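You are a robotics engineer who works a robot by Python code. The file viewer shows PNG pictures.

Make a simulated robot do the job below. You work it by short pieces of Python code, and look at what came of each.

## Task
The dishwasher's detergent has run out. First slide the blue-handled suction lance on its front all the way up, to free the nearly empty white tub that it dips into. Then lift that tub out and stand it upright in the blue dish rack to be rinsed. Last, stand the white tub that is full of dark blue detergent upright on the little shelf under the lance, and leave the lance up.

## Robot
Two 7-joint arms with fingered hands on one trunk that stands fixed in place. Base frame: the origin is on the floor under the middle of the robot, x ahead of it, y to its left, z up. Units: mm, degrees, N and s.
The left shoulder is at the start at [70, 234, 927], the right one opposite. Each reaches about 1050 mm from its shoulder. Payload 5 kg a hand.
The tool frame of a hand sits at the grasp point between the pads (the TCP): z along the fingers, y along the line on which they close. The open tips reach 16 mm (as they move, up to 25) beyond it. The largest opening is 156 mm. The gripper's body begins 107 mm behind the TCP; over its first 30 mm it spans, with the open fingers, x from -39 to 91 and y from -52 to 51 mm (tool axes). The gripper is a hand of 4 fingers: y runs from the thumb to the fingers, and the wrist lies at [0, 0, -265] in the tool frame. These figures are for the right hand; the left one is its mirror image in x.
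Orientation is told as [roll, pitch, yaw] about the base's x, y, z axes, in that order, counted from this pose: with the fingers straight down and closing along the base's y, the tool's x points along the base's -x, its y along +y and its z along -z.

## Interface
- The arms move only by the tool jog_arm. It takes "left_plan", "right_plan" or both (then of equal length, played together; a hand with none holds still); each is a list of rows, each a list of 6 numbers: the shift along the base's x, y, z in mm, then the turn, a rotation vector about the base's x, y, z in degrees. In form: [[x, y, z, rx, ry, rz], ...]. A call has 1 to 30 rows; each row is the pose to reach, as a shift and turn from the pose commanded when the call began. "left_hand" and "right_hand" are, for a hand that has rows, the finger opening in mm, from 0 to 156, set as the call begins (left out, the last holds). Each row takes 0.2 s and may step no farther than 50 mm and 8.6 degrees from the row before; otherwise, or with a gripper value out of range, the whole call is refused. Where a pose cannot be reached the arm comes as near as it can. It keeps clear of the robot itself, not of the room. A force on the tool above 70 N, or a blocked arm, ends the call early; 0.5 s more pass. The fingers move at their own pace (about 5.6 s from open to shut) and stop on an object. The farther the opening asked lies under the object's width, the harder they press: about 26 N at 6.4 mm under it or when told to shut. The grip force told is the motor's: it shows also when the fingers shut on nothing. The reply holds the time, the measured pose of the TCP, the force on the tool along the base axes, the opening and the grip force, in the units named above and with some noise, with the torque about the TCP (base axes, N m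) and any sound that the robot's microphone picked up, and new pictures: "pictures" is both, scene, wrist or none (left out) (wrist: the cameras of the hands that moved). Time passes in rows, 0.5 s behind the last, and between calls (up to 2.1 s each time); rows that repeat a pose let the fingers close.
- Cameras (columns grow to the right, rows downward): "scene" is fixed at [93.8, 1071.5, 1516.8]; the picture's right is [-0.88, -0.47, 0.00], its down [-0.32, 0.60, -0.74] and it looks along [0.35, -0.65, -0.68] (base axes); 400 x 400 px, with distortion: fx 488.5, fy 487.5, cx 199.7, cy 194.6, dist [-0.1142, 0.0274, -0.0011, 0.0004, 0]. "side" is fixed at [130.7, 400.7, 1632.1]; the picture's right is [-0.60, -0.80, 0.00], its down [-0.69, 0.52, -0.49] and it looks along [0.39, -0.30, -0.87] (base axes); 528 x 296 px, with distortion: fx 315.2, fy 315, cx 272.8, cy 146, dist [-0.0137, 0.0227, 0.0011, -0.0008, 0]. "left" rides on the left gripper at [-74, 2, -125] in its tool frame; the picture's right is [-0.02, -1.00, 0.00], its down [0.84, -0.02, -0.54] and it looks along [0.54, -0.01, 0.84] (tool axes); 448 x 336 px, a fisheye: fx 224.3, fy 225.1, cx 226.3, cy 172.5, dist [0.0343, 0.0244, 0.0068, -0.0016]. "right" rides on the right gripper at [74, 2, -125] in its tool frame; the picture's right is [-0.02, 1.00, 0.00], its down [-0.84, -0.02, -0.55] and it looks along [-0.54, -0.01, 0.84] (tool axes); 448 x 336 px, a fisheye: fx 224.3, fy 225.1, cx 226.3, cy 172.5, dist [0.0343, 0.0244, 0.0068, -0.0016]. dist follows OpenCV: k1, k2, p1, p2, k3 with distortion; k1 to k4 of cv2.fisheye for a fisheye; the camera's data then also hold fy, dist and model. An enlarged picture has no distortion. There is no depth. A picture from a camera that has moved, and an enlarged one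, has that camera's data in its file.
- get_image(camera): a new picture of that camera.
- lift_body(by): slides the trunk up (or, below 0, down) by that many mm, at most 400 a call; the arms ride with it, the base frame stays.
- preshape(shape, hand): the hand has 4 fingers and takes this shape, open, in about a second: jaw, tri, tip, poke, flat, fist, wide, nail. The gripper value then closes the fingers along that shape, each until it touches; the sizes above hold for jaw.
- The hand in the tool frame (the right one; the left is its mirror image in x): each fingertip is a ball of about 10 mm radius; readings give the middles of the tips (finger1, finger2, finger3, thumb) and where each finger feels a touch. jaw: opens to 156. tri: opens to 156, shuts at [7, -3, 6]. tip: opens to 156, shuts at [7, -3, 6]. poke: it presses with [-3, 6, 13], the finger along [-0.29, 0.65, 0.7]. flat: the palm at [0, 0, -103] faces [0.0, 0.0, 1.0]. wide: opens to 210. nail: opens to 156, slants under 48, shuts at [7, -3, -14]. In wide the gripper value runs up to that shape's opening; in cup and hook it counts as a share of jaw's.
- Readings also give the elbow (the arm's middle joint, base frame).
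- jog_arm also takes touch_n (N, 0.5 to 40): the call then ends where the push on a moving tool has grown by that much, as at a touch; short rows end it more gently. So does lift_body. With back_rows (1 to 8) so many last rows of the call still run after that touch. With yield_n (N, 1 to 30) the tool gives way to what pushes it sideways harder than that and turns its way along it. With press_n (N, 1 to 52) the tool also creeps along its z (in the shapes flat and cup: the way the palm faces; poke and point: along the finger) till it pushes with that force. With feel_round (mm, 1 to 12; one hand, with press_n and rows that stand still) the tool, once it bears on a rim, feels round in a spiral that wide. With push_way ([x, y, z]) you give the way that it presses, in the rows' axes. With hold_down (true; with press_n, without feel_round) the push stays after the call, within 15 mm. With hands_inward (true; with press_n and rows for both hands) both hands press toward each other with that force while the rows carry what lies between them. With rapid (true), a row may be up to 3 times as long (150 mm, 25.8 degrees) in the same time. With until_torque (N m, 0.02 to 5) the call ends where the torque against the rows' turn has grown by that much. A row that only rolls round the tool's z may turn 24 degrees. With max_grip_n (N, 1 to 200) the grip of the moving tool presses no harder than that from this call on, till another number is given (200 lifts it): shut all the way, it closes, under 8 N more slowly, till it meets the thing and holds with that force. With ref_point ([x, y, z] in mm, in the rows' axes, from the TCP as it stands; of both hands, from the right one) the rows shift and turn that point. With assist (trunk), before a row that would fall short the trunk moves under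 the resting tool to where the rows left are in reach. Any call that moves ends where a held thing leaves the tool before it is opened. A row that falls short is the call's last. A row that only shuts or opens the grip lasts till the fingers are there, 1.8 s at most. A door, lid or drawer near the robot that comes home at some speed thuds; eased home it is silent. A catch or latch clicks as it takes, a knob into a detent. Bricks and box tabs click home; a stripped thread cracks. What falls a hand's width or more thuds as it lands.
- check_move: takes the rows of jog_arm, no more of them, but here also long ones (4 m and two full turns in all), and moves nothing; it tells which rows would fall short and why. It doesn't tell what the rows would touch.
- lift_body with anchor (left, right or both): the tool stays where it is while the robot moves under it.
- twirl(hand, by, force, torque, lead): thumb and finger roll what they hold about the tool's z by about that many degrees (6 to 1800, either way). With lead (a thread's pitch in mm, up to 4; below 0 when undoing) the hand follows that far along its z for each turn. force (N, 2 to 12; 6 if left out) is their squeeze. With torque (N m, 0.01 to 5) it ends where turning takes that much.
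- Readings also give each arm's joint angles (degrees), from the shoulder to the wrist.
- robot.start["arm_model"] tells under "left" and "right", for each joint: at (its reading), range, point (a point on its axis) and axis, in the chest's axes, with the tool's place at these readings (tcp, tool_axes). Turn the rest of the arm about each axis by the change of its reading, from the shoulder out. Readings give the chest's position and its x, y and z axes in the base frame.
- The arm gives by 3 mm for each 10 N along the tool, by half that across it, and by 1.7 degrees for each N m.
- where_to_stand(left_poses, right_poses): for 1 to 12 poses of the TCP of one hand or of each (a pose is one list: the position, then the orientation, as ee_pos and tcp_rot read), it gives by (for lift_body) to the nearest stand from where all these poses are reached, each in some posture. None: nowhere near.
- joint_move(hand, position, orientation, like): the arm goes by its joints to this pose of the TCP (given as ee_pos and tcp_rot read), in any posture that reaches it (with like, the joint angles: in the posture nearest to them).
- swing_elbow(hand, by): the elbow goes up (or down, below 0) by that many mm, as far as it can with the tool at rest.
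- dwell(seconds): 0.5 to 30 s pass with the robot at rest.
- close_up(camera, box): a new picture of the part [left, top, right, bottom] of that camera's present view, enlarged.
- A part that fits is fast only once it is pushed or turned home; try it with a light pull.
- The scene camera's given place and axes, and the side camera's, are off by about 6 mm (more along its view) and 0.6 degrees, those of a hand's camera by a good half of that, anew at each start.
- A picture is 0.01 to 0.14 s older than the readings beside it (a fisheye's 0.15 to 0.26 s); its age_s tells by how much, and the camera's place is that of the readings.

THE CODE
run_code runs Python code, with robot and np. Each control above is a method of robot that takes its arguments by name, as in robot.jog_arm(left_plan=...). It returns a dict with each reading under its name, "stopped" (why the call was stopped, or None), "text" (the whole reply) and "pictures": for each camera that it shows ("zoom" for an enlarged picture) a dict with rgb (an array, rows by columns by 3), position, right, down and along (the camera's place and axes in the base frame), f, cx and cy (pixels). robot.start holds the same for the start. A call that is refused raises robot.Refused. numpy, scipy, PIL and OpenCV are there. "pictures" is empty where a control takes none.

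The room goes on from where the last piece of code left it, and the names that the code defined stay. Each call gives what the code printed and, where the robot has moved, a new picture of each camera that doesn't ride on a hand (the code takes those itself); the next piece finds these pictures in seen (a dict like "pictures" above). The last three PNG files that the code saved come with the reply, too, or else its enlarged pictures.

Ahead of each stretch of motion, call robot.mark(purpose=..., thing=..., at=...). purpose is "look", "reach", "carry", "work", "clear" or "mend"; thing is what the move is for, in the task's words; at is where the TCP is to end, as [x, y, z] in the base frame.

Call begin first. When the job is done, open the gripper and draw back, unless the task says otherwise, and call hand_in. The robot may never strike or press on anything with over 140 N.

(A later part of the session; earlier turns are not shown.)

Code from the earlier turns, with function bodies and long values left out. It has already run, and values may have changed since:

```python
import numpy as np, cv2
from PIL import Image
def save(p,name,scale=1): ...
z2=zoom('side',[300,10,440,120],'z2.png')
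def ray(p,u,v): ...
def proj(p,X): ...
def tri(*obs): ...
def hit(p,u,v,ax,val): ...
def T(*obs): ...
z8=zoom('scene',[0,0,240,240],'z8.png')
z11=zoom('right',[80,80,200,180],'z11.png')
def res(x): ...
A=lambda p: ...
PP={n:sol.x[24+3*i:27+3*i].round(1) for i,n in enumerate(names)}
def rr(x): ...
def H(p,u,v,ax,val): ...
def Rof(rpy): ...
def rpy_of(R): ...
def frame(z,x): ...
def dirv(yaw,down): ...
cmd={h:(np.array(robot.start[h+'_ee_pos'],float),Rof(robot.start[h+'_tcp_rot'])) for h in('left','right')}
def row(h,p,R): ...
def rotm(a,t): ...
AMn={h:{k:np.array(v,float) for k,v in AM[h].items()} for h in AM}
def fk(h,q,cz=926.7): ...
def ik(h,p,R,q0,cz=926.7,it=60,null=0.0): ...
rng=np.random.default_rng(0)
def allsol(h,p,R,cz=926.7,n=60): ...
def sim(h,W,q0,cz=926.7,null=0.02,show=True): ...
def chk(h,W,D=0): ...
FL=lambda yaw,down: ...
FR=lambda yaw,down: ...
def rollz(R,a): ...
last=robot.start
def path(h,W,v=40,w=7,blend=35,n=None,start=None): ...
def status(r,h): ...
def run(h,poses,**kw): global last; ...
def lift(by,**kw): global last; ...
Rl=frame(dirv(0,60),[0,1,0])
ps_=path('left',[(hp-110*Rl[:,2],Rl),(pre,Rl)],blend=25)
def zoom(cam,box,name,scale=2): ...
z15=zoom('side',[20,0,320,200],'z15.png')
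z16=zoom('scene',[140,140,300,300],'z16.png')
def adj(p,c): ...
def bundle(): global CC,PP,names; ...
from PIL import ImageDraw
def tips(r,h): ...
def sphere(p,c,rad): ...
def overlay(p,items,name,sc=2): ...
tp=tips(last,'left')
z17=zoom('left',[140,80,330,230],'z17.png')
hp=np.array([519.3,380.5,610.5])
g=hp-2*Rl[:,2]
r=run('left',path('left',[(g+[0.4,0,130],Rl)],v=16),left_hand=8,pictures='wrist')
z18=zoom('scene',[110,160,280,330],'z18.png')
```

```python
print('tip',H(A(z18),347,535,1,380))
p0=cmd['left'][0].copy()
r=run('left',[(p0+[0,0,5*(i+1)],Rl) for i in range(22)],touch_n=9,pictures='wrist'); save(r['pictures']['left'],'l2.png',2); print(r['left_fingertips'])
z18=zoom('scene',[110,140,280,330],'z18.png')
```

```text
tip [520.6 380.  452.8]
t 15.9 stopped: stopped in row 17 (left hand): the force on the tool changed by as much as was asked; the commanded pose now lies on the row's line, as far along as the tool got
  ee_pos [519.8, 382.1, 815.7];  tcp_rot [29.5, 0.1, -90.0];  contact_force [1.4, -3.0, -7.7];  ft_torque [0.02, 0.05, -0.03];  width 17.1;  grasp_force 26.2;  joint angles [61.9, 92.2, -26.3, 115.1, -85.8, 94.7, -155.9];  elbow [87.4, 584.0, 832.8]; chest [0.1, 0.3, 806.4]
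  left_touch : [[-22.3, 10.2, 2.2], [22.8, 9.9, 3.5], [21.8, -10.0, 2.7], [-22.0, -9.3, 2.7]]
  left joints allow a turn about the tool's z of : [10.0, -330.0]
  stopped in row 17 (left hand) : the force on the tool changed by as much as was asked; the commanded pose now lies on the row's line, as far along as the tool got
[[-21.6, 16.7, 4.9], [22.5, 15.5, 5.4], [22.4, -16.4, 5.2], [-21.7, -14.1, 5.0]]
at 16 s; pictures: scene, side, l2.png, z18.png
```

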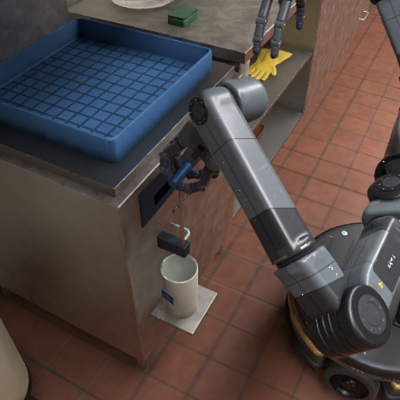

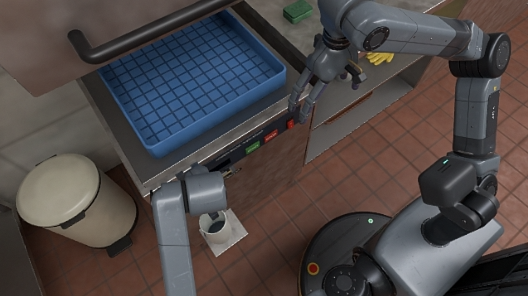

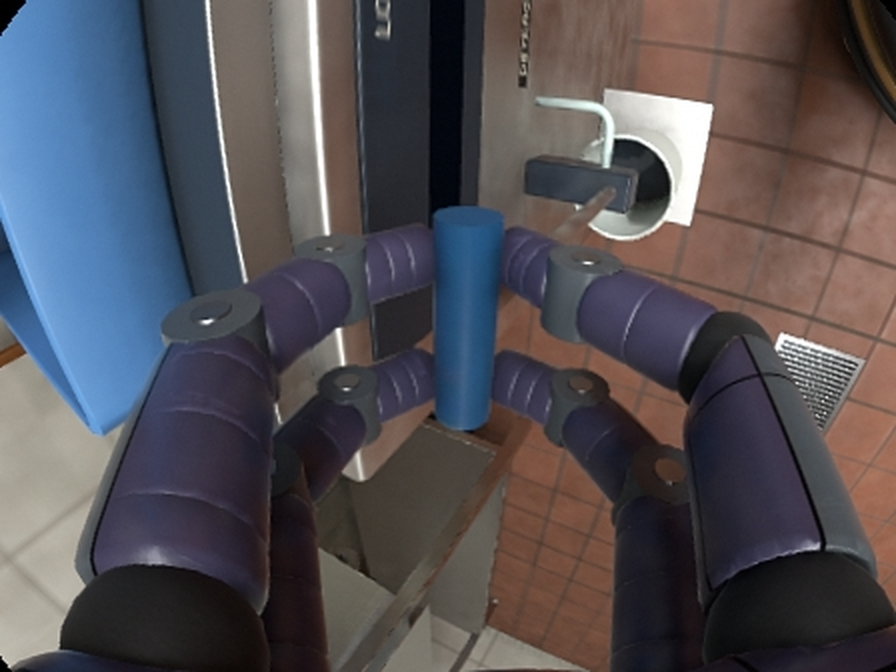

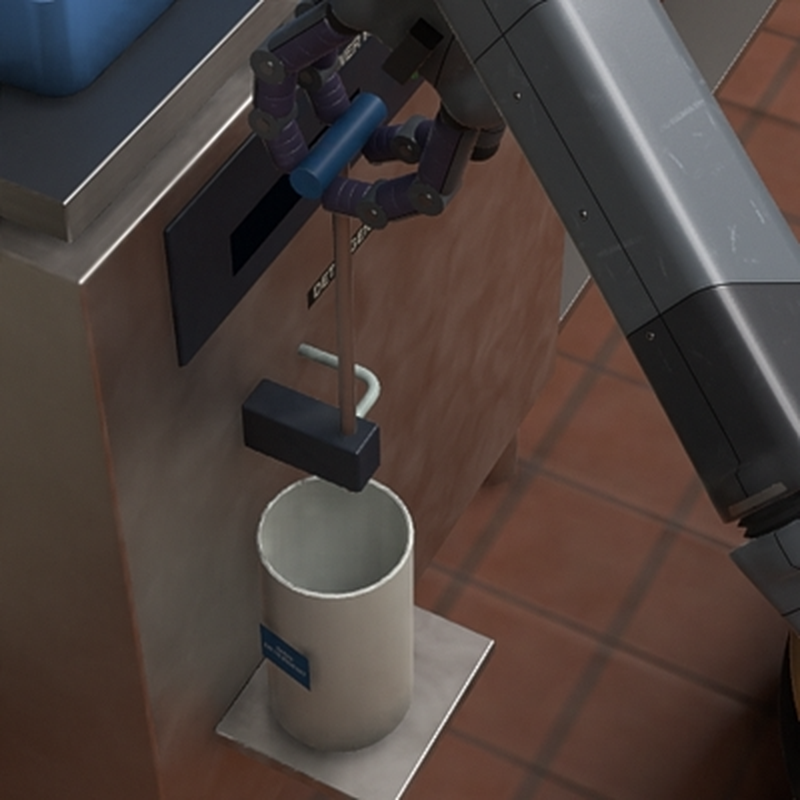

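```python
# room model
print('hood corner', [H(A(z15),105,287,0,x) for x in (575,590,605,620)])
print('hood right', [H(A(z15),715,3,0,x) for x in (575,590,605,620)])
zb=H(A(z15),220,100,0,590); print('bar',zb,H(A(z15),272,168,2,zb[2]))
print('rack floor',T((A(z15),457,467),(A(z8),385,548)))
zm=PP['mid_r'][2]
print('full tub base',[H(A(z2),u,v,2,zm) for u,v in((330,357),(350,380),(385,389),(415,381),(432,365))])
print('mid shelf edge',H(A(z2),300,587,2,zm),H(A(z11),770,382,2,zm),H(A(z11),10,398,2,zm))
boxes={'dw':([586,-115,0],[1250,520,800]),'buttons':([572,-20,690],[590,195,750]),'deck':([608,-100,800],[1250,500,828]),'rackF':([655,-35,820],[668,435,897]),'rackL':([655,422,820],[1130,435,897]),'rackR':([655,-35,820],[1130,-22,897]),
'hood':([585,-115,1235],[1250,520,1800]),'bar':([510,-30,1300],[590,430,1345]),'shelf':([452,302,305],[588,457,314]),'bracket':([505,365,548],[588,394,583]),'rod':([514,375,524],[525,386,815]),'handle':([509,345,804],[530,416,825]),'hose':([514,315,560],[590,366,571]),
'counter':([600,-1900,810],[1250,-148,852]),'sideL':([615,-175,0],[1250,-150,812]),'mid':([620,-1046,420],[1250,-170,445])}
def handpts(h,p,R,w):
    s=1 if h=='right' else -1;t=w/2+10;k2=np.interp(w,[17,50,98,156],[43,55,71,86]);k1=np.interp(w,[17,50,156],[62,64,72]);out=[]
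    for x in(-22,22):
        for sy in(-1,1):
            ch=np.array([[x,sy*t,6],[x,sy*k2,-22],[x,sy*k1,-59],[x,sy*42,-115]])
            for i in range(3):
                for a in(0,.33,.66): out.append(list(ch[i]+a*(ch[i+1]-ch[i]))+[10 if(i==0) else 15])
    out+=[[0,y,z,40] for y in(-15,15) for z in(-142,-170)]+[[s*74,0,-130,24],[0,0,-210,48],[0,0,-265,70]]
    o=np.array(out,float);return p+o[:,:3]@R.T,o[:,3]
def tubpts(c):
    t=np.linspace(0,2*np.pi,24,endpoint=False);return np.array([[c[0]+50*np.cos(a),c[1]+50*np.sin(a),c[2]+z] for a in t for z in np.linspace(0,181,10)]+[[c[0]+r_*np.cos(a),c[1]+r_*np.sin(a),c[2]+181] for a in t for r_ in(10,25,40)])
def clear(h,poses,ws,cyl={},carry=None,lim=60):
    out={};ws=np.broadcast_to(ws,len(poses))
    for i,(p,R) in enumerate(poses):
        X,rad=handpts(h,p,R,ws[i]);sets=[('',X,rad)]
        if carry is not None: sets.append(('tub-',tubpts(p-[0,0,carry]),0))
        for pre_,X,rad in sets:
            for n,(a,b) in boxes.items():
                d=(np.linalg.norm(np.maximum(np.maximum(a-X,X-b),0),axis=1)-rad).min()
                if d<out.get(pre_+n,(lim,))[0]: out[pre_+n]=(round(float(d)),i)
            for n,c in cyl.items():
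                d=(np.hypot(np.maximum(np.hypot(*(X[:,:2]-c[:2]).T)-49.5,0),np.maximum(np.maximum(c[2]-X[:,2],X[:,2]-c[2]-181),0))-rad).min()
                if d<out.get(pre_+n,(lim,))[0]: out[pre_+n]=(round(float(d)),i)
    return out
for nl in (0,0.005,0.02): print(nl,sim('left',[(np.array([516.4,376,627.])-110*Rl[:,2],Rl),(np.array([516.4,376,627.])-45*Rl[:,2],Rl)],robot.start['left_joint angles'],806.7,null=nl,show=False))
cmd['left']=(np.array([p0[0],p0[1],815.7]),Rl)
et=np.array([524.6,392.9,314.]); ge=et+[0,0,120]
for down,yaw in ((20,-15),(25,-15),(30,-15),(15,0),(25,0)):
    Rt=FL(yaw,down)
    W=[([485,382,860],Rl),([430,400,800],frame(dirv(-10,50),[-.4,1,-.4])),([435,415,600],FL(yaw-10,down+15)),(ge-85*Rt[:,2],Rt),(ge,Rt),(ge+[-90,20,14],Rt),([440,440,750],FL(-35,down)),([480,420,1040],FL(-40,down)),([770,290,1045],FL(-25,down)),([770,290,950],FL(-25,down)),([640,340,1020],FL(-25,down))]
    print(down,yaw,chk('left',W)); sim('left',W,last['left_joint angles'],806.5,null=0.005,show=(down==25))
```

```text
hood corner [array([ 575. ,  514.1, 1261.2]), array([ 590. ,  517.8, 1248.7]), array([ 605. ,  521.5, 1236.3]), array([ 620. ,  525.2, 1223.8])]
hood right [array([ 575. ,  144.8, 1259.5]), array([ 590. ,  136.1, 1247. ]), array([ 605. ,  127.3, 1234.4]), array([ 620. ,  118.6, 1221.9])]
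bar [ 590.   418.  1317.8] [ 531.1  414.5 1317.8]
rack floor (array([662.7, 433.5, 830.4]), [0.0, 0.0])
full tub base [array([ 807.1, -462.4,  438.5]), array([ 775.6, -458.6,  438.5]), array([ 748.6, -476.9,  438.5]), array([ 739.1, -505.2,  438.5]), array([ 743.6, -530.9,  438.5])]
mid shelf edge [ 631.7 -270.6  438.5] [ 630.1 -176.2  438.5] [ 632.5 -648.   438.5]
0 (array([  -4.4,   54. ,   36.3,  131.4, -114.8,  106. , -163.4]), np.float64(0.45577529040765913))
0.005 (array([  -5.4,   55. ,   36.8,  131.3, -114. ,  105.1, -163. ]), np.float64(0.4507290203931182))
0.02 (array([  -8.4,   57.6,   38.5,  131.2, -112. ,  102.7, -161.8]), np.float64(0.7790855433421346))
20 -15 left hand would fall short: row 4, 5, 6, 7 (row 4: joint 2, 7 at its end (1 is at the shoulder); short by 35.0 mm and 5.0 degrees; another posture of the arm reaches the last pose; with assist the robot looks for a place from which the rows are in reach)
25 -15 left hand would fall short: row 5, 6 (row 5: joint 2, 3 at its end (1 is at the shoulder); short by 37.0 mm and 0.0 degrees; another posture of the arm reaches the last pose; with assist the robot looks for a place from which the rows are in reach)
    [485. 382. 860.] q [  65.   93.  -22.  115.  -83.  101. -156.] el [ 80. 585. 836.] err 0
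    [430. 400. 800.] q [  81.  129.  -53.  131.  -64.   68. -145.] el [-126.  522.  858.] err 0
    [435. 415. 600.] q [  85.  138. -100.  134.  -59.   38. -141.] el [-170.  491.  823.] err 0
    [450.2 412.8 469.9] q [ 109.  147. -143.  128.  -59.   18. -170.] el [-190.  441.  690.] err 1
    [524.6 392.9 434. ] q [ 120.  133. -147.  120.  -64.    9. -160.] el [-114.  501.  670.] err 72
    [434.6 412.9 448. ] q [ 111.  147. -146.  126.  -59.   21. -172.] el [-187.  440.  681.] err 51
    [440. 440. 750.] q [  98.  138.  -93.  125.  -39.   55. -154.] el [-165.  494.  774.] err 18
    [ 480.  420. 1040.] q [  87.  103.  -44.   97.  -44.   78. -121.] el [ 15. 581. 833.] err 0
    [ 770.  290. 1045.] q [ 96.  56. -48.  76. -92.  71. -96.] el [284. 511. 851.] err 0
    [770. 290. 950.] q [ 84.  65. -48.  87. -90.  61. -95.] el [245. 540. 811.] err 0
    [ 640.  340. 1020.] q [ 87.  79. -42.  97. -79.  70. -94.] el [160. 574. 827.] err 0
30 -15 every row is in reach
15 0 left hand would fall short: row 4, 5, 8, 9 (row 4: joint 2, 7 at its end (1 is at the shoulder); short by 73.0 mm and 9.0 degrees; another posture of the arm reaches the last pose; with assist the robot looks for a place from which the rows are in reach)
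25 0 left hand would fall short: row 7, 8, 9, 10, 11 (row 7: joint 2, 5 at its end (1 is at the shoulder); short by 107.0 mm and 13.0 degrees; another posture of the arm reaches the last pose; with assist the robot looks for a place from which the rows are in reach)
    [485. 382. 860.] q [  65.   93.  -22.  115.  -83.  101. -156.] el [ 80. 585. 836.] err 0
    [430. 400. 800.] q [  81.  129.  -53.  131.  -64.   68. -145.] el [-126.  522.  858.] err 0
    [435. 415. 600.] q [  77.  141.  -93.  141.  -74.   26. -113.] el [-178.  478.  862.] err 0
    [447.6 392.9 469.9] q [ 103.  145. -135.  139. -142.   11.  -73.] el [-190.  455.  720.] err 0
    [524.6 392.9 434. ] q [ 124.  139. -147.  129. -149.   19.  -70.] el [-122.  479.  641.] err 14
    [434.6 412.9 448. ] q [ 100.  143. -135.  136. -142.    6.  -72.] el [-189.  463.  739.] err 0
    [440. 440. 750.] q [  46.  147.  -55.  129. -164.  -47.    1.] el [-119.  447. 1014.] err 26
    [ 480.  420. 1040.] q [  39.  147.  -22.  102. -164.  -66.   33.] el [ -86.  435. 1051.] err 30
    [ 770.  290. 1045.] q [  -4.  147.    8.   84. -164.  -35.   53.] el [ 124.  421. 1101.] err 43
    [770. 290. 950.] q [  -5.  147.    6.   95. -164.  -25.   46.] el [ 127.  422. 1100.] err 37
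    [ 640.  340. 1020.] q [  19.  147.   -5.  104. -164.  -37.   48.] el [   6.  427. 1094.] err 16
at 16 s; pictures: scene, side
```

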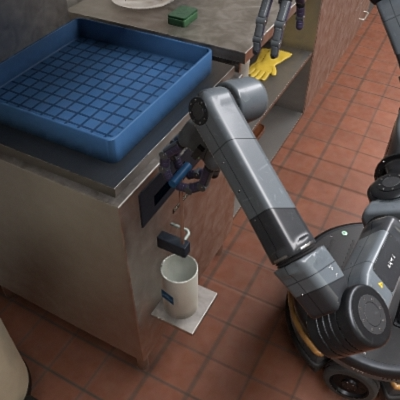

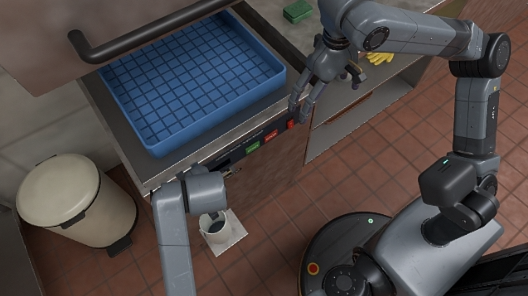

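```python
KK={h:[np.array([[0,-a[2],a[1]],[a[2],0,-a[0]],[-a[1],a[0],0]]) for a in AMn[h]['axis']] for h in AMn}
def fkb(h,q,cz):
    m=AMn[h];N=len(q);R=np.tile(np.eye(3),(N,1,1));t=np.tile([0.2,0,cz],(N,1));P=np.zeros((N,7,3));Ax=P.copy();th=np.radians(q-m['at'])
    for i in range(7):
        p=m['point'][i];P[:,i]=R@p+t;Ax[:,i]=R@m['axis'][i];K=KK[h][i]
        R=R@(np.eye(3)+np.sin(th[:,i,None,None])*K+(1-np.cos(th[:,i,None,None]))*(K@K));t=P[:,i]-R@p
    return R@m['tcp']+t,R@m['tool_axes'].T,P,Ax
def simb(h,Ps,Rs_,q0,cz,null=0.0,sub=2,its=3):
    N,M=Ps.shape[:2];q=np.tile(np.array(q0,float),(N,1)) if np.ndim(q0)==1 else np.array(q0,float);rg=AMn[h]['range'];mid=rg.mean(1);half=(rg[:,1]-rg[:,0])/2
    Q=np.zeros((N,M,7));E=np.zeros((N,M));PJ=np.zeros((N,M,7,3))
    for k in range(M):
        for it in range(sub-1+its):
            x,Rc,P,Ax=fkb(h,q,cz);D=Rs_[:,k]@Rc.transpose(0,2,1)
            e=np.concatenate([(Ps[:,k]-x)/300,.5*np.stack([D[:,2,1]-D[:,1,2],D[:,0,2]-D[:,2,0],D[:,1,0]-D[:,0,1]],1)],1)
            err=np.linalg.norm(e,axis=1)*300
            if it<sub-1:e/=(sub-it)
            J=np.concatenate([np.cross(Ax,x[:,None]-P)/300,Ax],2).transpose(0,2,1)
            g_=-null*((q-mid)/half)**5 if it==0 else np.zeros_like(q)
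            dq=(J.transpose(0,2,1)@np.linalg.solve(J@J.transpose(0,2,1)+2e-4*np.eye(6),(e-(J@g_[...,None])[...,0])[...,None]))[...,0]+g_
            dq*=np.minimum(1,.25/np.maximum(np.abs(dq).max(1),1e-9))[:,None]
            q=np.clip(q+np.degrees(dq),rg[:,0],rg[:,1])
        Q[:,k]=q;E[:,k]=err;PJ[:,k]=P
    return Q,E,PJ
def sim1(h,poses,q0,cz,**k):
    Q,E,PJ=simb(h,np.array([p for p,R in poses],float)[None],np.array([R for p,R in poses])[None],q0,cz,**k);return Q[0],E[0],PJ[0]
for nl in (0,0.005,0.02,0.05,.1):
    Q,E,PJ=sim1('left',ps_,robot.start['left_joint angles'],806.7,null=nl);print(nl,Q[-1],PJ[-1,3],E.max())
print(sim1('left',ps_,robot.start['left_joint angles'],806.7,null=0)[0])
for nl in (0,0.005,0.02):
    Q,E,PJ=sim1('left',[(g+[0,0,z],Rl) for z in np.linspace(50,0,6)]+[(g+[0,0,z],Rl) for z in np.linspace(0,204,25)],[59.2, 112.4, -48.2, 130.3, -85.3, 64.8, -155.0],806.7,null=nl);print(nl,Q[5],Q[-1],PJ[-1,3])
```

```text
0 [  -4.1   53.8   36.1  131.3 -115.   106.2 -163.5] [ 82.9 528.5 613.6] 5.618973682109953
0.005 [  -4.4   54.1   36.3  131.3 -114.8  105.9 -163.4] [ 81.9 529.6 615.2] 5.970260696811124
0.02 [  -5.4   55.    36.7  131.3 -114.   105.1 -163. ] [ 78.9 532.7 620. ] 6.67646791467268
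0.05 [  -7.3   56.8   37.8  131.2 -112.7  103.5 -162.2] [ 73.4 538.5 629.3] 8.270021700141527
0.1 [ -10.6   59.3   39.7  131.  -110.7  101.1 -161.1] [ 65.3 546.3 643.6] 12.900981829814405
[[   4.5  129.    26.8   92.3  -46.   113.   -71.4]
 [   4.9  127.6   27.    94.2  -48.   112.   -74.3]
 [   5.5  125.3   27.2   97.1  -50.9  110.6  -78.5]
 [   6.4  122.5   27.2  100.5  -54.4  109.1  -83.5]
 [   7.4  119.4   27.   103.9  -58.1  107.6  -88.6]
 [   8.6  115.8   26.5  107.3  -62.   106.3  -93.7]
 [  10.1  111.9   25.7  110.7  -66.   105.4  -98.9]
 [  11.9  107.3   24.6  113.9  -70.5  104.9 -104.3]
 [  14.1  101.7   23.2  117.1  -75.4  105.3 -109.9]
 [  16.6   94.4   21.9  120.1  -81.4  107.1 -115.9]
 [  18.2   84.7   22.3  123.   -88.8  111.1 -122.9]
 [  15.9   75.1   26.3  125.8  -96.1  114.9 -131.5]
 [  10.6   68.2   31.8  128.3 -101.2  115.  -141. ]
 [   5.7   62.3   36.4  130.4 -105.1  115.  -150.9]
 [   1.3   57.6   38.8  131.8 -108.5  112.8 -158.9]
 [  -1.8   55.2   38.1  131.9 -111.9  109.6 -162.2]
 [  -3.5   54.1   36.7  131.5 -114.2  107.1 -163.2]
 [  -4.1   53.8   36.1  131.3 -115.   106.2 -163.5]]
0 [  54.8  108.6  -51.9  128.   -92.    59.5 -153.3] [  62.6   93.   -27.3  115.5  -85.4   93.7 -155.8] [ 80.4 585.1 834.4]
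0.005 [  54.8  108.6  -51.9  128.   -92.    59.5 -153.3] [  62.5   93.   -27.2  115.5  -85.4   93.7 -155.8] [ 80.3 585.1 834.5]
0.02 [  54.7  108.6  -51.9  128.   -92.    59.4 -153.3] [  62.1   93.1  -26.8  115.5  -85.3   93.7 -155.8] [ 80.2 585.1 834.7]
at 16 s; pictures: none, as the robot has not moved
```

```python
import time
def Rb(yaw,down,roll,h):
    a,b,c=np.radians([yaw,down,roll]);z=np.stack([np.cos(a)*np.cos(b),np.sin(a)*np.cos(b),-np.sin(b)],-1);y=np.stack([-np.sin(a),np.cos(a),0*a],-1);x=np.cross(y,z)
    if h=='right':x,y=-x,-y
    c=np.asarray(c)[...,None];return np.stack([x*np.cos(c)+y*np.sin(c),y*np.cos(c)-x*np.sin(c),z],-1)
from scipy.special import comb
from scipy.interpolate import BSpline
def basis(K,s):
    k=min(3,K-1);t=np.r_[[0]*k,np.linspace(0,1,K-k+1),[1]*k];return BSpline(t,np.eye(K),k)(s)
def hand_local(h,w):
    X,rad=handpts(h,np.zeros(3),np.eye(3),w);return X,rad
def boxd(X,rad,skip=()):
    d=np.full(X.shape[:-1],1e9)
    for n,(a,b) in boxes.items():
        if n in skip: continue
        qd=np.maximum(np.array(a)-X,X-np.array(b));d=np.minimum(d,np.linalg.norm(np.maximum(qd,0),axis=-1)+np.minimum(qd.max(-1),0))
    return (d-rad).min(-1)
def cyld(X,rad,c):
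    a=np.linalg.norm(X[...,:2]-c[:2],axis=-1)-49.5;b=np.maximum(c[2]-X[...,2],X[...,2]-c[2]-181)
    return (np.hypot(np.maximum(a,0),np.maximum(b,0))+np.minimum(np.maximum(a,b),0)-rad).min(-1)
def margin(h,Q):
    rg=AMn[h]['range'];return np.minimum(Q-rg[:,0],rg[:,1]-Q)
def cem(f,x0,sd,N=150,it=25,tmax=45):
    t0=time.time();mu=np.array(x0,float);sd=np.array(sd,float);best=(1e18,mu)
    for i in range(it):
        X=mu+sd*rng.standard_normal((N,)+mu.shape);X[0]=mu;X[1]=best[1];c=f(X);o=np.argsort(c)[:N//7]
        if c[o[0]]<best[0]:best=(c[o[0]],X[o[0]].copy())
        sd=.6*sd+.4*np.sqrt(((X[o]-mu)**2).mean(0));mu=X[o].mean(0)
        if time.time()-t0>tmax:break
    print('cem',i,best[0]);return best[1]
def plen(Z,R):
    D=np.einsum('nmij,nmij->nm',R[:,1:],R[:,:-1]);ang=np.degrees(np.arccos(np.clip((D-1)/2,-1,1)))
    return np.linalg.norm(np.diff(Z[...,:3],axis=1),axis=-1).sum(1),ang.sum(1)
print(np.abs(Rb(0,60,90,'left')-Rl).max())
q_now=last['left_joint angles'];DOWN,YAW=22,-15
Rt=FL(YAW,DOWN);ge=et+[0,0,125]
def ctrl(X):
    N=len(X);a=np.array([list(cmd['left'][0])+[0,60,90],list(cmd['left'][0]+[-30,0,42])+[0,60,90]]);b=np.array([list(ge-80*Rt[:,2])+[YAW,DOWN,0],list(ge)+[YAW,DOWN,0]])
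    return np.concatenate([np.tile(a,(N,1,1)),X,np.tile(b,(N,1,1))],1)
M=36;ws=np.clip(40+np.arange(M)*4.3,0,130);HL=np.array([hand_local('left',w)[0] for w in ws]);HR_=hand_local('left',50)[1]
tail=basis(6,np.linspace(0,1,36))@np.array([list(ge)+[YAW,DOWN,0],list(ge+[-120,30,10])+[YAW-5,DOWN,0],[430,450,600,-30,DOWN,0],[450,480,900,-35,DOWN,0],[520,420,1060,-35,DOWN,0],[770,300,1045,-25,DOWN,0]])
def f(X,show=False):
    C=ctrl(X);Z=np.einsum('mk,nkj->nmj',basis(C.shape[1],np.linspace(0,1,M)),C);Zf=np.concatenate([Z,np.tile(tail,(len(X),1,1))],1);R=Rb(Zf[...,3],Zf[...,4],Zf[...,5],'left')
    Q,E,PJ=simb('left',Zf[...,:3],R,q_now,806.5,sub=1,its=3)
    Xh=Z[:,:,None,:3]+np.einsum('nmij,mkj->nmki',R[:,:M],HL);d=np.minimum(boxd(Xh,HR_,skip=('counter','sideL','mid','hood','bar','rackR','rackL','rackF','deck')),cyld(Xh,HR_,et))
    need=np.interp(np.arange(M),[0,2,6,M-8,M-4],[-10,5,25,25,10])
    L,An=plen(Z,R[:,:M]);mg=margin('left',Q).min((1,2));jl=np.abs(np.diff(Q,axis=1))
    if show: print(L,An,mg,E.max(),d[0].round(0));print(np.c_[Zf[0],Q[0],PJ[0,:,3]][::3].round(0))
    return L+2*An+20*np.maximum(need-d,0).sum(1)+40*np.maximum(13-mg,0)+5*np.maximum(E-2,0).sum(1)+.5*jl.sum((1,2))+10*np.maximum(jl.max((1,2))-12,0)
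np.set_printoptions(linewidth=200)
xb=cem(f,[[440,400,820,-15,60,60],[430,410,700,-20,50,30],[430,415,560,-20,35,5]],[[30,40,50,20,15,30]]*3);print(xb);f(xb[None],True)
```

```text
6.123233995736766e-17
cem 24 4618.2491737751625
[[479.2 408.1 829.3  13.6  51.6  51.2]
 [446.8 410.5 813.3   1.6  34.6  34.3]
 [432.9 436.4 793.7  -7.8  37.2   1.4]]
[505.6] [101.8] [0.] 86.20177524480698 [ 6.  7. 13. 19. 22. 24. 25. 27. 28. 27. 27. 28. 30. 32. 35. 38. 42. 46. 50. 55. 58. 59. 61. 63. 67. 68. 67. 67. 66. 65. 51. 45. 34. 19. 16. 15.]
[[ 519.  380.  816.    0.   60.   90.   62.   93.  -27.  116.  -85.   94. -156.   80.  585.  834.]
 [ 496.  385.  842.    2.   59.   84.   64.   96.  -25.  117.  -83.   95. -149.   61.  584.  844.]
 [ 484.  393.  842.    6.   55.   71.   66.  105.  -28.  121.  -80.   88. -133.   14.  577.  863.]
 [ 476.  402.  833.    8.   50.   57.   70.  114.  -35.  126.  -79.   79. -118.  -36.  563.  874.]
 [ 467.  408.  824.    8.   45.   46.   76.  122.  -42.  131.  -79.   70. -110.  -84.  544.  872.]
 [ 457.  411.  818.    5.   41.   38.   81.  129.  -50.  135.  -77.   62. -108. -124.  524.  857.]
 [ 449.  415.  812.    1.   37.   30.   86.  134.  -57.  138.  -74.   56. -109. -152.  505.  839.]
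 [ 442.  421.  800.   -2.   36.   21.   89.  138.  -63.  138.  -71.   53. -109. -170.  492.  824.]
 [ 440.  426.  767.   -5.   35.   12.   92.  142.  -73.  140.  -70.   48. -110. -186.  476.  810.]
 [ 441.  425.  692.   -9.   32.    5.   94.  146.  -91.  141.  -72.   38. -118. -203.  457.  788.]
 [ 452.  418.  581.  -12.   27.    2.  101.  147. -120.  137.  -74.   25. -137. -200.  449.  738.]
 [ 484.  405.  478.  -14.   23.    0.  118.  147. -145.  125.  -71.   20. -158. -169.  441.  650.]
 [ 525.  393.  439.  -15.   22.    0.  128.  145. -147.  119.  -74.   18. -159. -134.  450.  616.]
 [ 456.  413.  459.  -19.   22.    0.  118.  147. -146.  123.  -60.   28. -172. -169.  440.  649.]
 [ 426.  428.  499.  -22.   22.    0.  112.  147. -137.  125.  -55.   35. -172. -184.  444.  680.]
 [ 421.  440.  555.  -26.   22.    0.  107.  147. -128.  127.  -50.   41. -172. -191.  447.  703.]
 [ 428.  449.  620.  -29.   22.    0.  104.  147. -117.  127.  -45.   45. -168. -197.  450.  725.]
 [ 435.  457.  690.  -31.   22.    0.  102.  143. -106.  126.  -41.   50. -161. -184.  470.  742.]
 [ 443.  463.  762.  -32.   22.    0.  101.  138.  -95.  123.  -39.   55. -154. -165.  492.  758.]
 [ 453.  464.  835.  -34.   22.    0.   99.  132.  -84.  119.  -37.   59. -146. -138.  517.  777.]
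 [ 468.  458.  905.  -34.   22.    0.   96.  124.  -73.  113.  -36.   62. -138. -103.  541.  797.]
 [ 494.  442.  969.  -34.   22.    0.   92.  115.  -62.  107.  -40.   64. -129.  -52.  564.  818.]
 [ 551.  410. 1019.  -33.   22.    0.   87.  100.  -49.  100.  -51.   66. -116.   35.  584.  831.]
 [ 659.  354. 1045.  -29.   22.    0.   88.   76.  -43.   89.  -75.   69. -102.  178.  569.  828.]]
at 16 s; pictures: none, as the robot has not moved
```

```python
def trace(h,qa,qb,cz,n=21):
    Q=np.array(qa)+np.linspace(0,1,n)[:,None]*(np.array(qb)-qa);x,R,P,_=fkb(h,Q,cz);return list(zip(x,R)),P
pb=np.array([470,385,865.]);Rbk=Rb(0,58,80,'left')
qb_=sim1('left',path('left',[(pb,Rbk)],v=15),q_now,806.5)[0][-1];print(qb_)
pre=ge-95*Rt[:,2]+[0,0,10]
tl=[(z[:3],Rb(*z[3:],'left')) for z in tail]+[([770,300,z],FL(-25,DOWN)) for z in (1020,990,955)]
for q,e in allsol('left',pre,Rt,806.5,100):
    if not(-140<q[4]<-20): continue
    tr,P=trace('left',qb_,q,806.5);X=np.array([p for p,R in tr])
    Q,E,PJ=sim1('left',path('left',[(ge,Rt)],v=20,start=(pre,Rt))+tl,q,806.5)
    print(q.round(0),e.round(0),'len %.0f'%np.linalg.norm(np.diff(X,axis=0),axis=1).sum(),X[[5,10,15]].round(0).tolist(),clear('left',tr,130,{'tub':et},lim=30),'| after:',margin('left',Q).min(0).round(0),E.max().round(0))
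```

```text
[  66.2  100.3  -24.4  117.4  -77.7   95.1 -147.1]
[ 100.   -5.  125.  131.  -36. -115.  -55.] [420. 229. 851.] len 2718 [[215.0, 179.0, 1316.0], [-286.0, 552.0, 1175.0], [-3.0, 806.0, 612.0]] {} | after: [ 19.   0.  14.  13.  79.   0. 110.] 68.0
[  40.  123.  -93.  128. -111.  -31.  -82.] [-35. 547. 929.] len 510 [[569.0, 402.0, 749.0], [592.0, 422.0, 626.0], [543.0, 428.0, 529.0]] {'dw': (-15, 6), 'deck': (-15, 5), 'rod': (-24, 11), 'rackF': (24, 5), 'rackL': (24, 5), 'handle': (-26, 7), 'bracket': (-15, 11), 'hose': (-15, 13), 'tub': (-12, 15)} | after: [62.  0. 52. 17.  0. 59. 77.] 74.0
[ -5. 127. -64. 127. -90. -53. -88.] [101. 532. 992.] len 528 [[576.0, 375.0, 735.0], [597.0, 381.0, 603.0], [542.0, 396.0, 510.0]] {'deck': (-15, 5), 'dw': (-15, 5), 'rod': (-22, 7), 'rackF': (20, 5), 'handle': (-35, 6), 'rackL': (29, 5), 'bracket': (-4, 11), 'hose': (-15, 10), 'tub': (-5, 14)} | after: [58.  0. 83. 17.  0. 52. 76.] 86.0
[-42. 147. -48. 127. -72. -80. -83.] [ 275.  445. 1000.] len 533 [[578.0, 376.0, 720.0], [593.0, 392.0, 581.0], [534.0, 413.0, 495.0]] {'dw': (-15, 4), 'deck': (-15, 4), 'rod': (-23, 11), 'handle': (-37, 6), 'rackF': (25, 4), 'bracket': (-9, 10), 'hose': (-15, 10), 'tub': (-15, 13)} | after: [17.  0. 85. 17.  0. 33. 87.] 91.0
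[ -15.  -23.   62.  128. -111.   84. -166.] [ -2. 123. 479.] len 686 [[525.0, 229.0, 854.0], [548.0, 200.0, 849.0], [564.0, 304.0, 741.0]] {'rackF': (21, 13), 'deck': (-13, 14), 'handle': (-11, 14), 'dw': (-15, 15), 'rod': (-14, 15), 'hose': (17, 18)} | after: [51.  0. 80. 17. 44.  8.  2.] 1.0
[ -38.   -6.   47.  127.  -95.   61. -160.] [-129.  224.  516.] len 677 [[530.0, 221.0, 801.0], [548.0, 160.0, 763.0], [559.0, 246.0, 672.0]] {'deck': (-15, 10), 'dw': (-15, 10), 'handle': (2, 12), 'buttons': (30, 11), 'rod': (-13, 16), 'bracket': (-1, 17), 'hose': (12, 17), 'tub': (4, 19)} | after: [27. 18. 74. 17. 59. 32.  8.] 0.0
[ -57.   14.   40.  127.  -77.   37. -162.] [-198.  341.  604.] len 686 [[530.0, 217.0, 769.0], [539.0, 142.0, 711.0], [545.0, 220.0, 627.0]] {'dw': (-15, 6), 'deck': (-6, 6), 'buttons': (-9, 12), 'rod': (-15, 17), 'handle': (4, 10), 'bracket': (-15, 17), 'hose': (-12, 17), 'tub': (-7, 19)} | after: [ 0. 31. 45. 17. 78. 43.  4.] 17.0
[ 100.  145. -144.  133.  -26.   13.  159.] [-197.  450.  730.] len 394 [[479.0, 371.0, 758.0], [477.0, 377.0, 676.0], [470.0, 406.0, 598.0]] {'handle': (-15, 7), 'rod': (-14, 9), 'dw': (29, 9), 'tub': (30, 16)} | after: [ 52.   0.   0.  12. 108.  58.   0.] 126.0
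at 16 s; pictures: none, as the robot has not moved
```

```python
M=30;ws=np.clip(40+np.arange(M)*5.5,0,128);HL=np.array([hand_local('left',w)[0] for w in ws]);H98=hand_local('left',98)[0]
tl_=np.linspace(0,2*np.pi,12,endpoint=False);TP=np.array([[51*np.cos(a),51*np.sin(a),z-128] for a in tl_ for z in np.linspace(0,181,8)])
ge=et+[0,0,128]
def build(X):
    N=len(X);yaw=np.clip(X[:,0],-25,20);dn=np.clip(X[:,1],10,30);o=np.ones(N);z=Rb(yaw,dn,0*o,'left')[:,:,2]
    P6=lambda p,a,b,c:np.c_[np.broadcast_to(p,(N,3)),a*o,b*o,c*o]
    C1=np.stack([P6(cmd['left'][0],0,60,90),P6(cmd['left'][0]+[-30,0,42],0,60,90),X[:,2:8],X[:,8:14],X[:,14:20],P6(ge-70*z,yaw,dn,0),P6(ge,yaw,dn,0)],1)
    C2=np.stack([P6(ge+[0,0,12],yaw,dn,0),P6(np.c_[X[:,20:22],o*(ge[2]+14)],X[:,22],dn,0),P6(X[:,23:26],X[:,26],dn,0),P6(X[:,27:30],X[:,30],dn,0),P6(X[:,31:34],X[:,34],dn,0),P6(np.c_[o*540,X[:,35],o*1055],X[:,36],dn,0),P6(np.c_[o*770,np.clip(X[:,37],120,300),o*1045],X[:,38],dn,0)],1)
    return C1,C2
def f(X,show=False):
    C1,C2=build(X);B=basis(7,np.linspace(0,1,M));Zf=np.concatenate([np.einsum('mk,nkj->nmj',B,C) for C in(C1,C2)],1);R=Rb(Zf[...,3],Zf[...,4],Zf[...,5],'left')
    Q,E,PJ=simb('left',Zf[...,:3],R,q_now,806.5,sub=1,its=3)
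    Xh=Zf[:,:M,None,:3]+np.einsum('nmij,mkj->nmki',R[:,:M],HL);d=np.minimum(boxd(Xh,HR_,skip=('counter','sideL','mid','hood','bar','rackR','rackL','rackF','deck','buttons','shelf')),cyld(Xh,HR_,et))
    d2=boxd(Zf[:,M:,None,:3]+TP,0,skip=('counter','sideL','mid','hood','bar','rackR','rackL','deck'))
    need=np.interp(np.arange(M),[0,2,6,M-8,M-4],[-10,5,22,22,10]);need2=np.interp(np.arange(M),[0,3,7,M-8,M-4],[5,8,30,30,12])
    L,An=plen(Zf,R);mg=margin('left',Q).min(2);jl=np.abs(np.diff(Q,axis=1))
    if show: print(L,An,mg.min(),E.max(),d[0].round(0),d2[0].round(0));print(np.c_[Zf[0],Q[0],PJ[0,:,3]][::3].round(0))
    return L+2*An+20*np.maximum(need-d,0).sum(1)+20*np.maximum(need2-d2,0).sum(1)+8*np.maximum(12-mg,0).sum(1)+5*np.maximum(E-2,0).sum(1)+.5*jl.sum((1,2))+10*np.maximum(jl.max((1,2))-14,0)+4*np.clip(X[:,1],10,30)
x0=[-8,25, 440,370,820,-15,60,60, 440,360,650,-20,60,30, 440,380,540,-15,40,5, 410,390,-10, 420,330,480,-25, 480,260,700,-40, 500,270,950,-40, 270,-35,250,-25]
sd=[6,4]+[20,40,40,15,10,25]*3+[15,30,8]+[25,40,40,10]*3+[40,10,40,10]
xb=cem(f,x0,sd,N=140,it=60,tmax=50);print(xb);f(xb[None],True)
```

```text
cem 59 2373.467768697783
[-11.   40.8 394.4 402.9 813.1  -7.   55.8  58.1 440.5 428.3 709.6 -14.8  58.1  49.  457.  418.9 578.7 -33.8  46.2   6.3 447.8 356.   -7.8 431.7 259.  537.5 -60.6 461.  268.8 783.7 -58.7 502.2 250.2
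 928.2 -55.2 254.4 -58.4 228.8 -46.7]
[1419.] [150.4] 9.672249074516657 0.4026112598310523 [ 6.  7. 14. 17. 18. 21. 22. 24. 27. 27. 25. 25. 23. 26. 35. 45. 52. 56. 59. 62. 63. 63. 63. 56. 44. 36. 23. 17. 15. 14.] [10. 15.  7. 11. 17. 19. 28. 30. 31. 32. 32. 32. 30. 38. 43. 41. 40. 40. 41. 42. 41. 35. 32. 42. 54. 57. 26. 13. 20. 55.]
[[ 519.  380.  816.    0.   60.   90.   62.   93.  -27.  116.  -85.   94. -156.   80.  585.  834.]
 [ 476.  385.  839.   -2.   59.   83.   65.  103.  -28.  119.  -76.   90. -153.   22.  579.  861.]
 [ 436.  396.  821.   -5.   58.   70.   73.  118.  -40.  125.  -68.   81. -150.  -65.  553.  873.]
 [ 419.  408.  785.   -9.   57.   59.   78.  127.  -51.  129.  -65.   75. -148. -111.  531.  866.]
 [ 425.  418.  744.  -13.   57.   51.   79.  129.  -59.  130.  -66.   69. -149. -123.  524.  863.]
 [ 438.  423.  697.  -18.   55.   42.   78.  130.  -68.  130.  -66.   61. -148. -123.  524.  861.]
 [ 448.  423.  645.  -23.   52.   28.   78.  130.  -79.  130.  -65.   52. -148. -126.  523.  856.]
 [ 455.  418.  590.  -25.   46.   15.   78.  131.  -92.  130.  -63.   39. -147. -130.  521.  846.]
 [ 462.  411.  531.  -21.   38.    5.   81.  131. -109.  131.  -61.   21. -147. -134.  521.  828.]
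 [ 487.  402.  474.  -13.   32.    1.   88.  124. -128.  129.  -61.    2. -147. -108.  538.  793.]
 [ 525.  393.  454.  -11.   30.    0.   88.  114. -131.  125.  -57.   -8. -146.  -51.  564.  789.]
 [ 460.  344.  475.  -19.   30.    0.   97.  132. -137.  133.  -70.    8. -148. -143.  510.  757.]
 [ 441.  299.  528.  -39.   30.    0.  104.  136. -132.  134.  -63.   34. -161. -152.  496.  728.]
 [ 443.  273.  606.  -54.   30.    0.  108.  128. -121.  132.  -55.   50. -159. -111.  527.  731.]
 [ 452.  265.  695.  -59.   30.    0.  111.  122. -110.  131.  -50.   58. -151.  -74.  548.  739.]
 [ 465.  264.  780.  -58.   30.    0.  115.  115. -100.  127.  -47.   63. -140.  -34.  566.  752.]
 [ 481.  260.  852.  -57.   30.    0.  117.  107.  -93.  122.  -46.   66. -130.   10.  580.  774.]
 [ 500.  255.  919.  -57.   30.    0.  120.   97.  -88.  115.  -46.   69. -123.   59.  586.  801.]
 [ 527.  253.  988.  -57.   30.    0.  122.   87.  -85.  103.  -46.   74. -119.  114.  582.  838.]
 [ 623.  244. 1038.  -54.   30.    0.  123.   70.  -85.   85.  -49.   74. -119.  194.  553.  889.]]
at 16 s; pictures: none, as the robot has not moved
```

```python
C1,C2=[c[0] for c in build(xb[None])]
C2[5]=[545,260,1052,-50,30,0];C2[6]=[745,240,1042,-38,30,0]
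def spl(C,h,n=60): return [(z[:3],Rb(*z[3:],h)) for z in basis(len(C),np.linspace(0,1,n+1)[1:])@np.array(C,float)]
print(chk('left',spl(C1,'left',14)+spl(C2,'left',13)+[([750,240,960],FL(-38,30)),([660,310,1030],FL(-38,30))]))
robot.mark(purpose='clear',thing='blue handle of the suction lance',at=[float(v) for v in cmd['left'][0]])
r=robot.jog_arm(left_plan=[[0]*6],left_hand=44,pictures='wrist');last=r;status(r,'left');save(r['pictures']['left'],'l2.png',2)
z19=zoom('scene',[110,140,280,330],'z19.png')
```

```text
every row is in reach
t 17.4 stopped: None
  ee_pos [518.5, 383.5, 816.0];  tcp_rot [30.2, -0.1, -90.0];  contact_force [-0.1, -0.7, -0.3];  ft_torque [0.02, -0.02, 0.01];  width 43.2;  grasp_force 0.1;  joint angles [61.8, 93.5, -26.7, 115.4, -85.1, 93.1, -156.1];  elbow [76.1, 584.6, 836.5]; chest [-0.4, 0.3, 806.3]
  left_mean force : [0.28, -1.06, -1.84]
  right_mean force : [0.14, -0.01, 0.26]
  left joints allow a turn about the tool's z of : [10.0, -330.0]
at 17 s; pictures: scene, side, l2.png, z19.png
```

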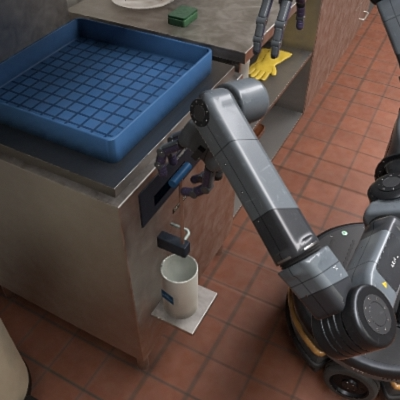

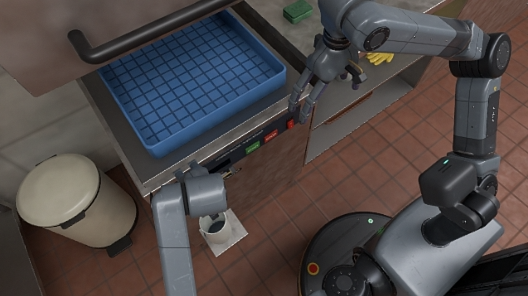

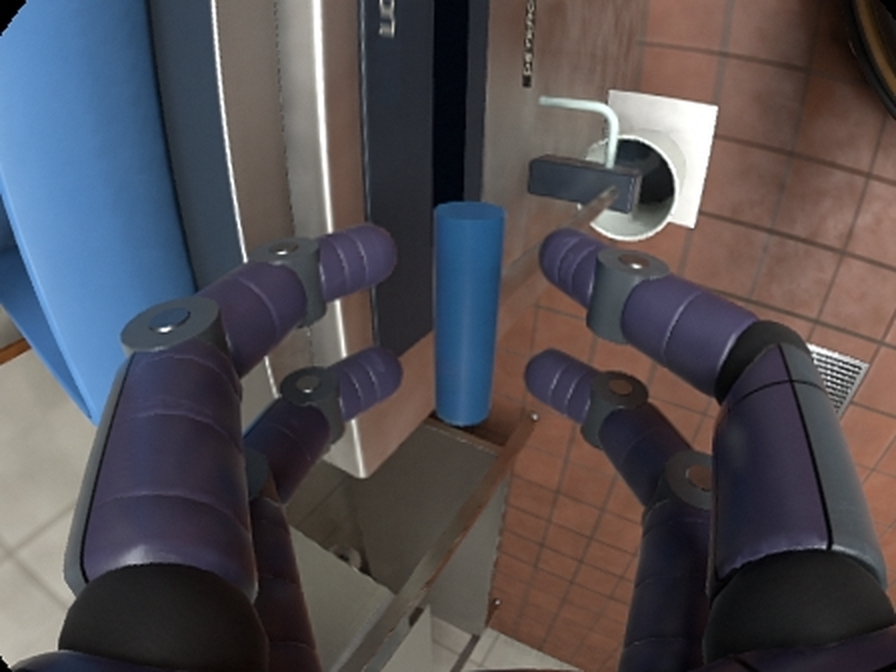

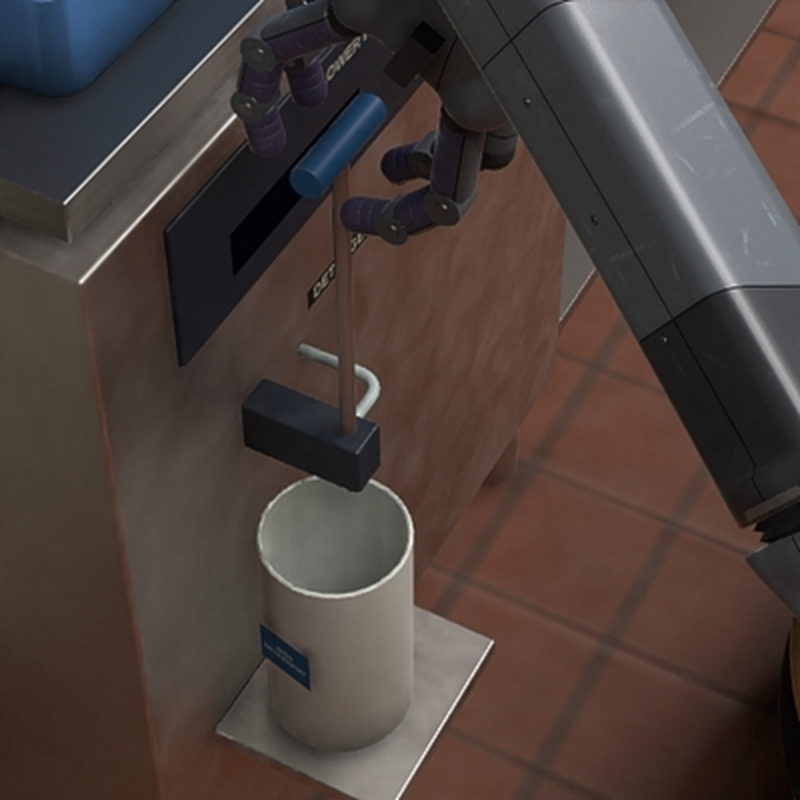

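```python
Rt=Rb(*C1[-1,3:],'left'); C1[-1,:3]=ge-6*Rt[:,2]; gt=C1[-1,:3].copy()
ps_=path('left',spl(C1,'left',50),v=30,w=6,blend=0)
w_=np.clip(43+5.5*np.arange(1,len(ps_)+1),0,128)
print(len(ps_),clear('left',ps_,w_,{'tub':et})); c=chk('left',ps_);print(c)
if 'every' in c:
    robot.mark(purpose='reach',thing='nearly empty white tub',at=[float(v) for v in gt])
    r=run('left',ps_,left_hand=128,pictures='wrist'); L3=r['pictures']['left'];L3['cam']='left'
    t_=np.linspace(0,2*np.pi,50);circ=lambda c,rad=49.3:np.c_[c[0]+rad*np.cos(t_),c[1]+rad*np.sin(t_),c[2]+0*t_]
    overlay(L3,[(A(L3),circ(et+[0,0,181]),'red'),(A(L3),circ(et),'red')],'l3.png')
    z20=zoom('scene',[120,200,260,340],'z20.png')
```

```text
21 {'dw': (27, 20), 'deck': (51, 0), 'rod': (21, 0), 'handle': (9, 0), 'bracket': (37, 20), 'tub': (15, 20), 'hose': (57, 20)}
every row is in reach
t 22.0 stopped: None
  ee_pos [518.0, 391.9, 444.9];  tcp_rot [0.1, -60.1, -11.1];  contact_force [-0.3, -0.8, -0.7];  ft_torque [0.0, -0.06, 0.04];  width 127.9;  grasp_force 0.1;  joint angles [86.3, 113.6, -130.1, 124.2, -65.1, -8.8, -137.4];  elbow [-49.0, 570.3, 792.1]; chest [-0.5, 0.3, 805.9]
  left joints allow a turn about the tool's z of : [50.0, -350.0]
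at 22 s; pictures: scene, side, l3.png, z20.png
```

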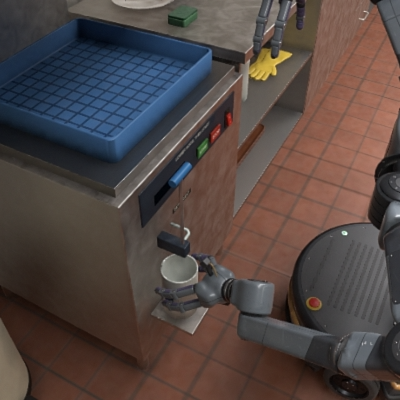

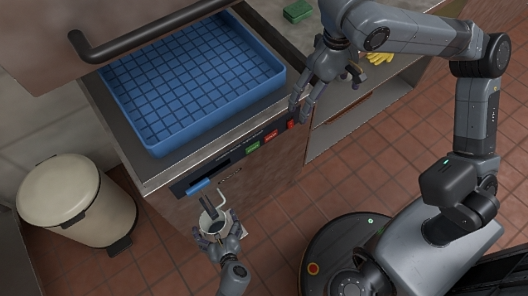

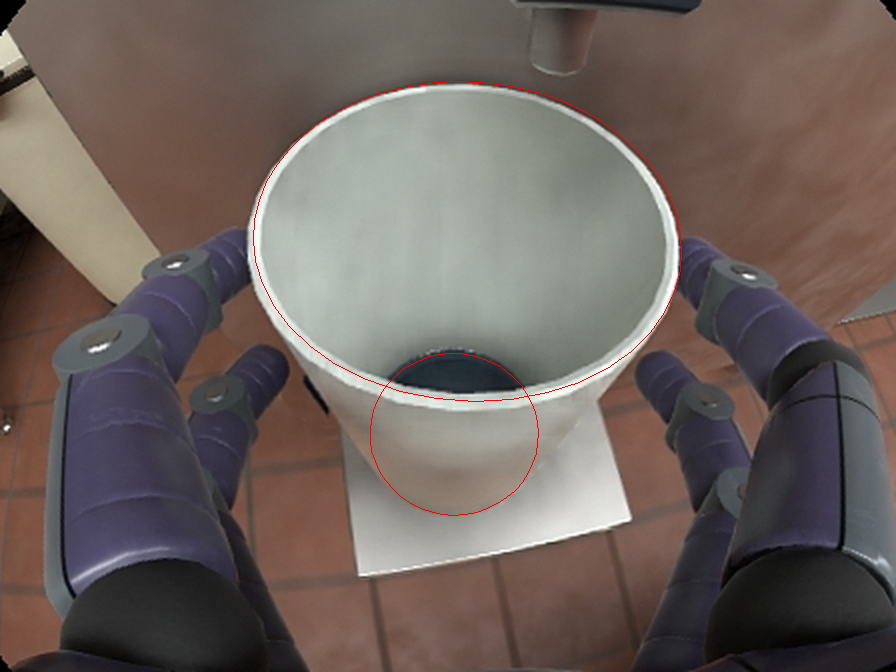

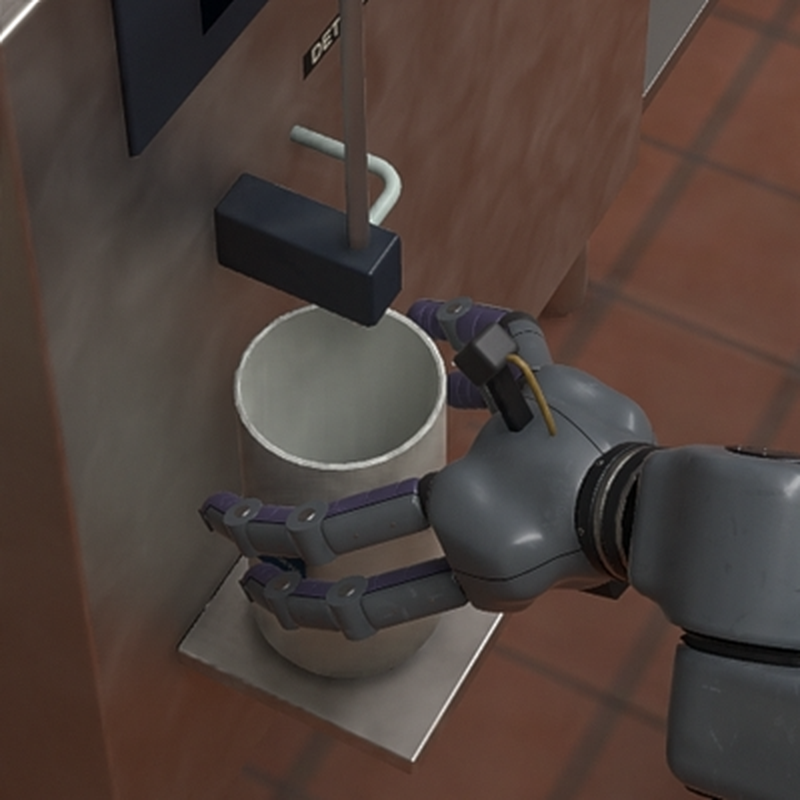

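```python
print('rod tip',H(A(L3),558,68,0,519.5))
cmd['left']=(cmd['left'][0]+[-1.2,-1.7,0],cmd['left'][1])
gt=gt+[-0.7,0.4,0]
r=run('left',[(gt,Rt)]*6,left_hand=85,max_grip_n=16,pictures='wrist'); L4=r['pictures']['left'];L4['cam']='left'
overlay(L4,[(A(L4),circ(et+[0,0,181]),'red'),(A(L4),circ(et),'red')],'l3.png');print(r['left_fingertips'])
```

```text
rod tip [519.5 380.3 528.1]
t 23.5 stopped: None
  ee_pos [519.6, 394.7, 445.6];  tcp_rot [0.0, -60.1, -11.1];  contact_force [0.1, 0.0, -0.3];  ft_torque [-0.01, 0.0, -0.01];  width 89.5;  grasp_force 16.3;  joint angles [87.2, 113.9, -130.5, 123.8, -65.9, -8.1, -136.7];  elbow [-50.0, 564.1, 791.8]; chest [-0.4, 0.3, 805.8]
  left_mean force : [0.13, 0.2, 0.12]
  left_touch : [[-21.8, 45.0, 5.9], [22.2, 45.0, 5.9], [21.9, -47.5, 6.7], [-22.2, -49.8, 7.1]]
  right_mean force : [-0.06, 0.12, -0.04]
  left joints allow a turn about the tool's z of : [50.0, -360.0]
[[-22.2, 51.4, 5.8], [21.5, 52.0, 5.6], [21.4, -54.7, 6.1], [-22.1, -57.3, 6.3]]
at 24 s; pictures: scene, side, l3.png
```

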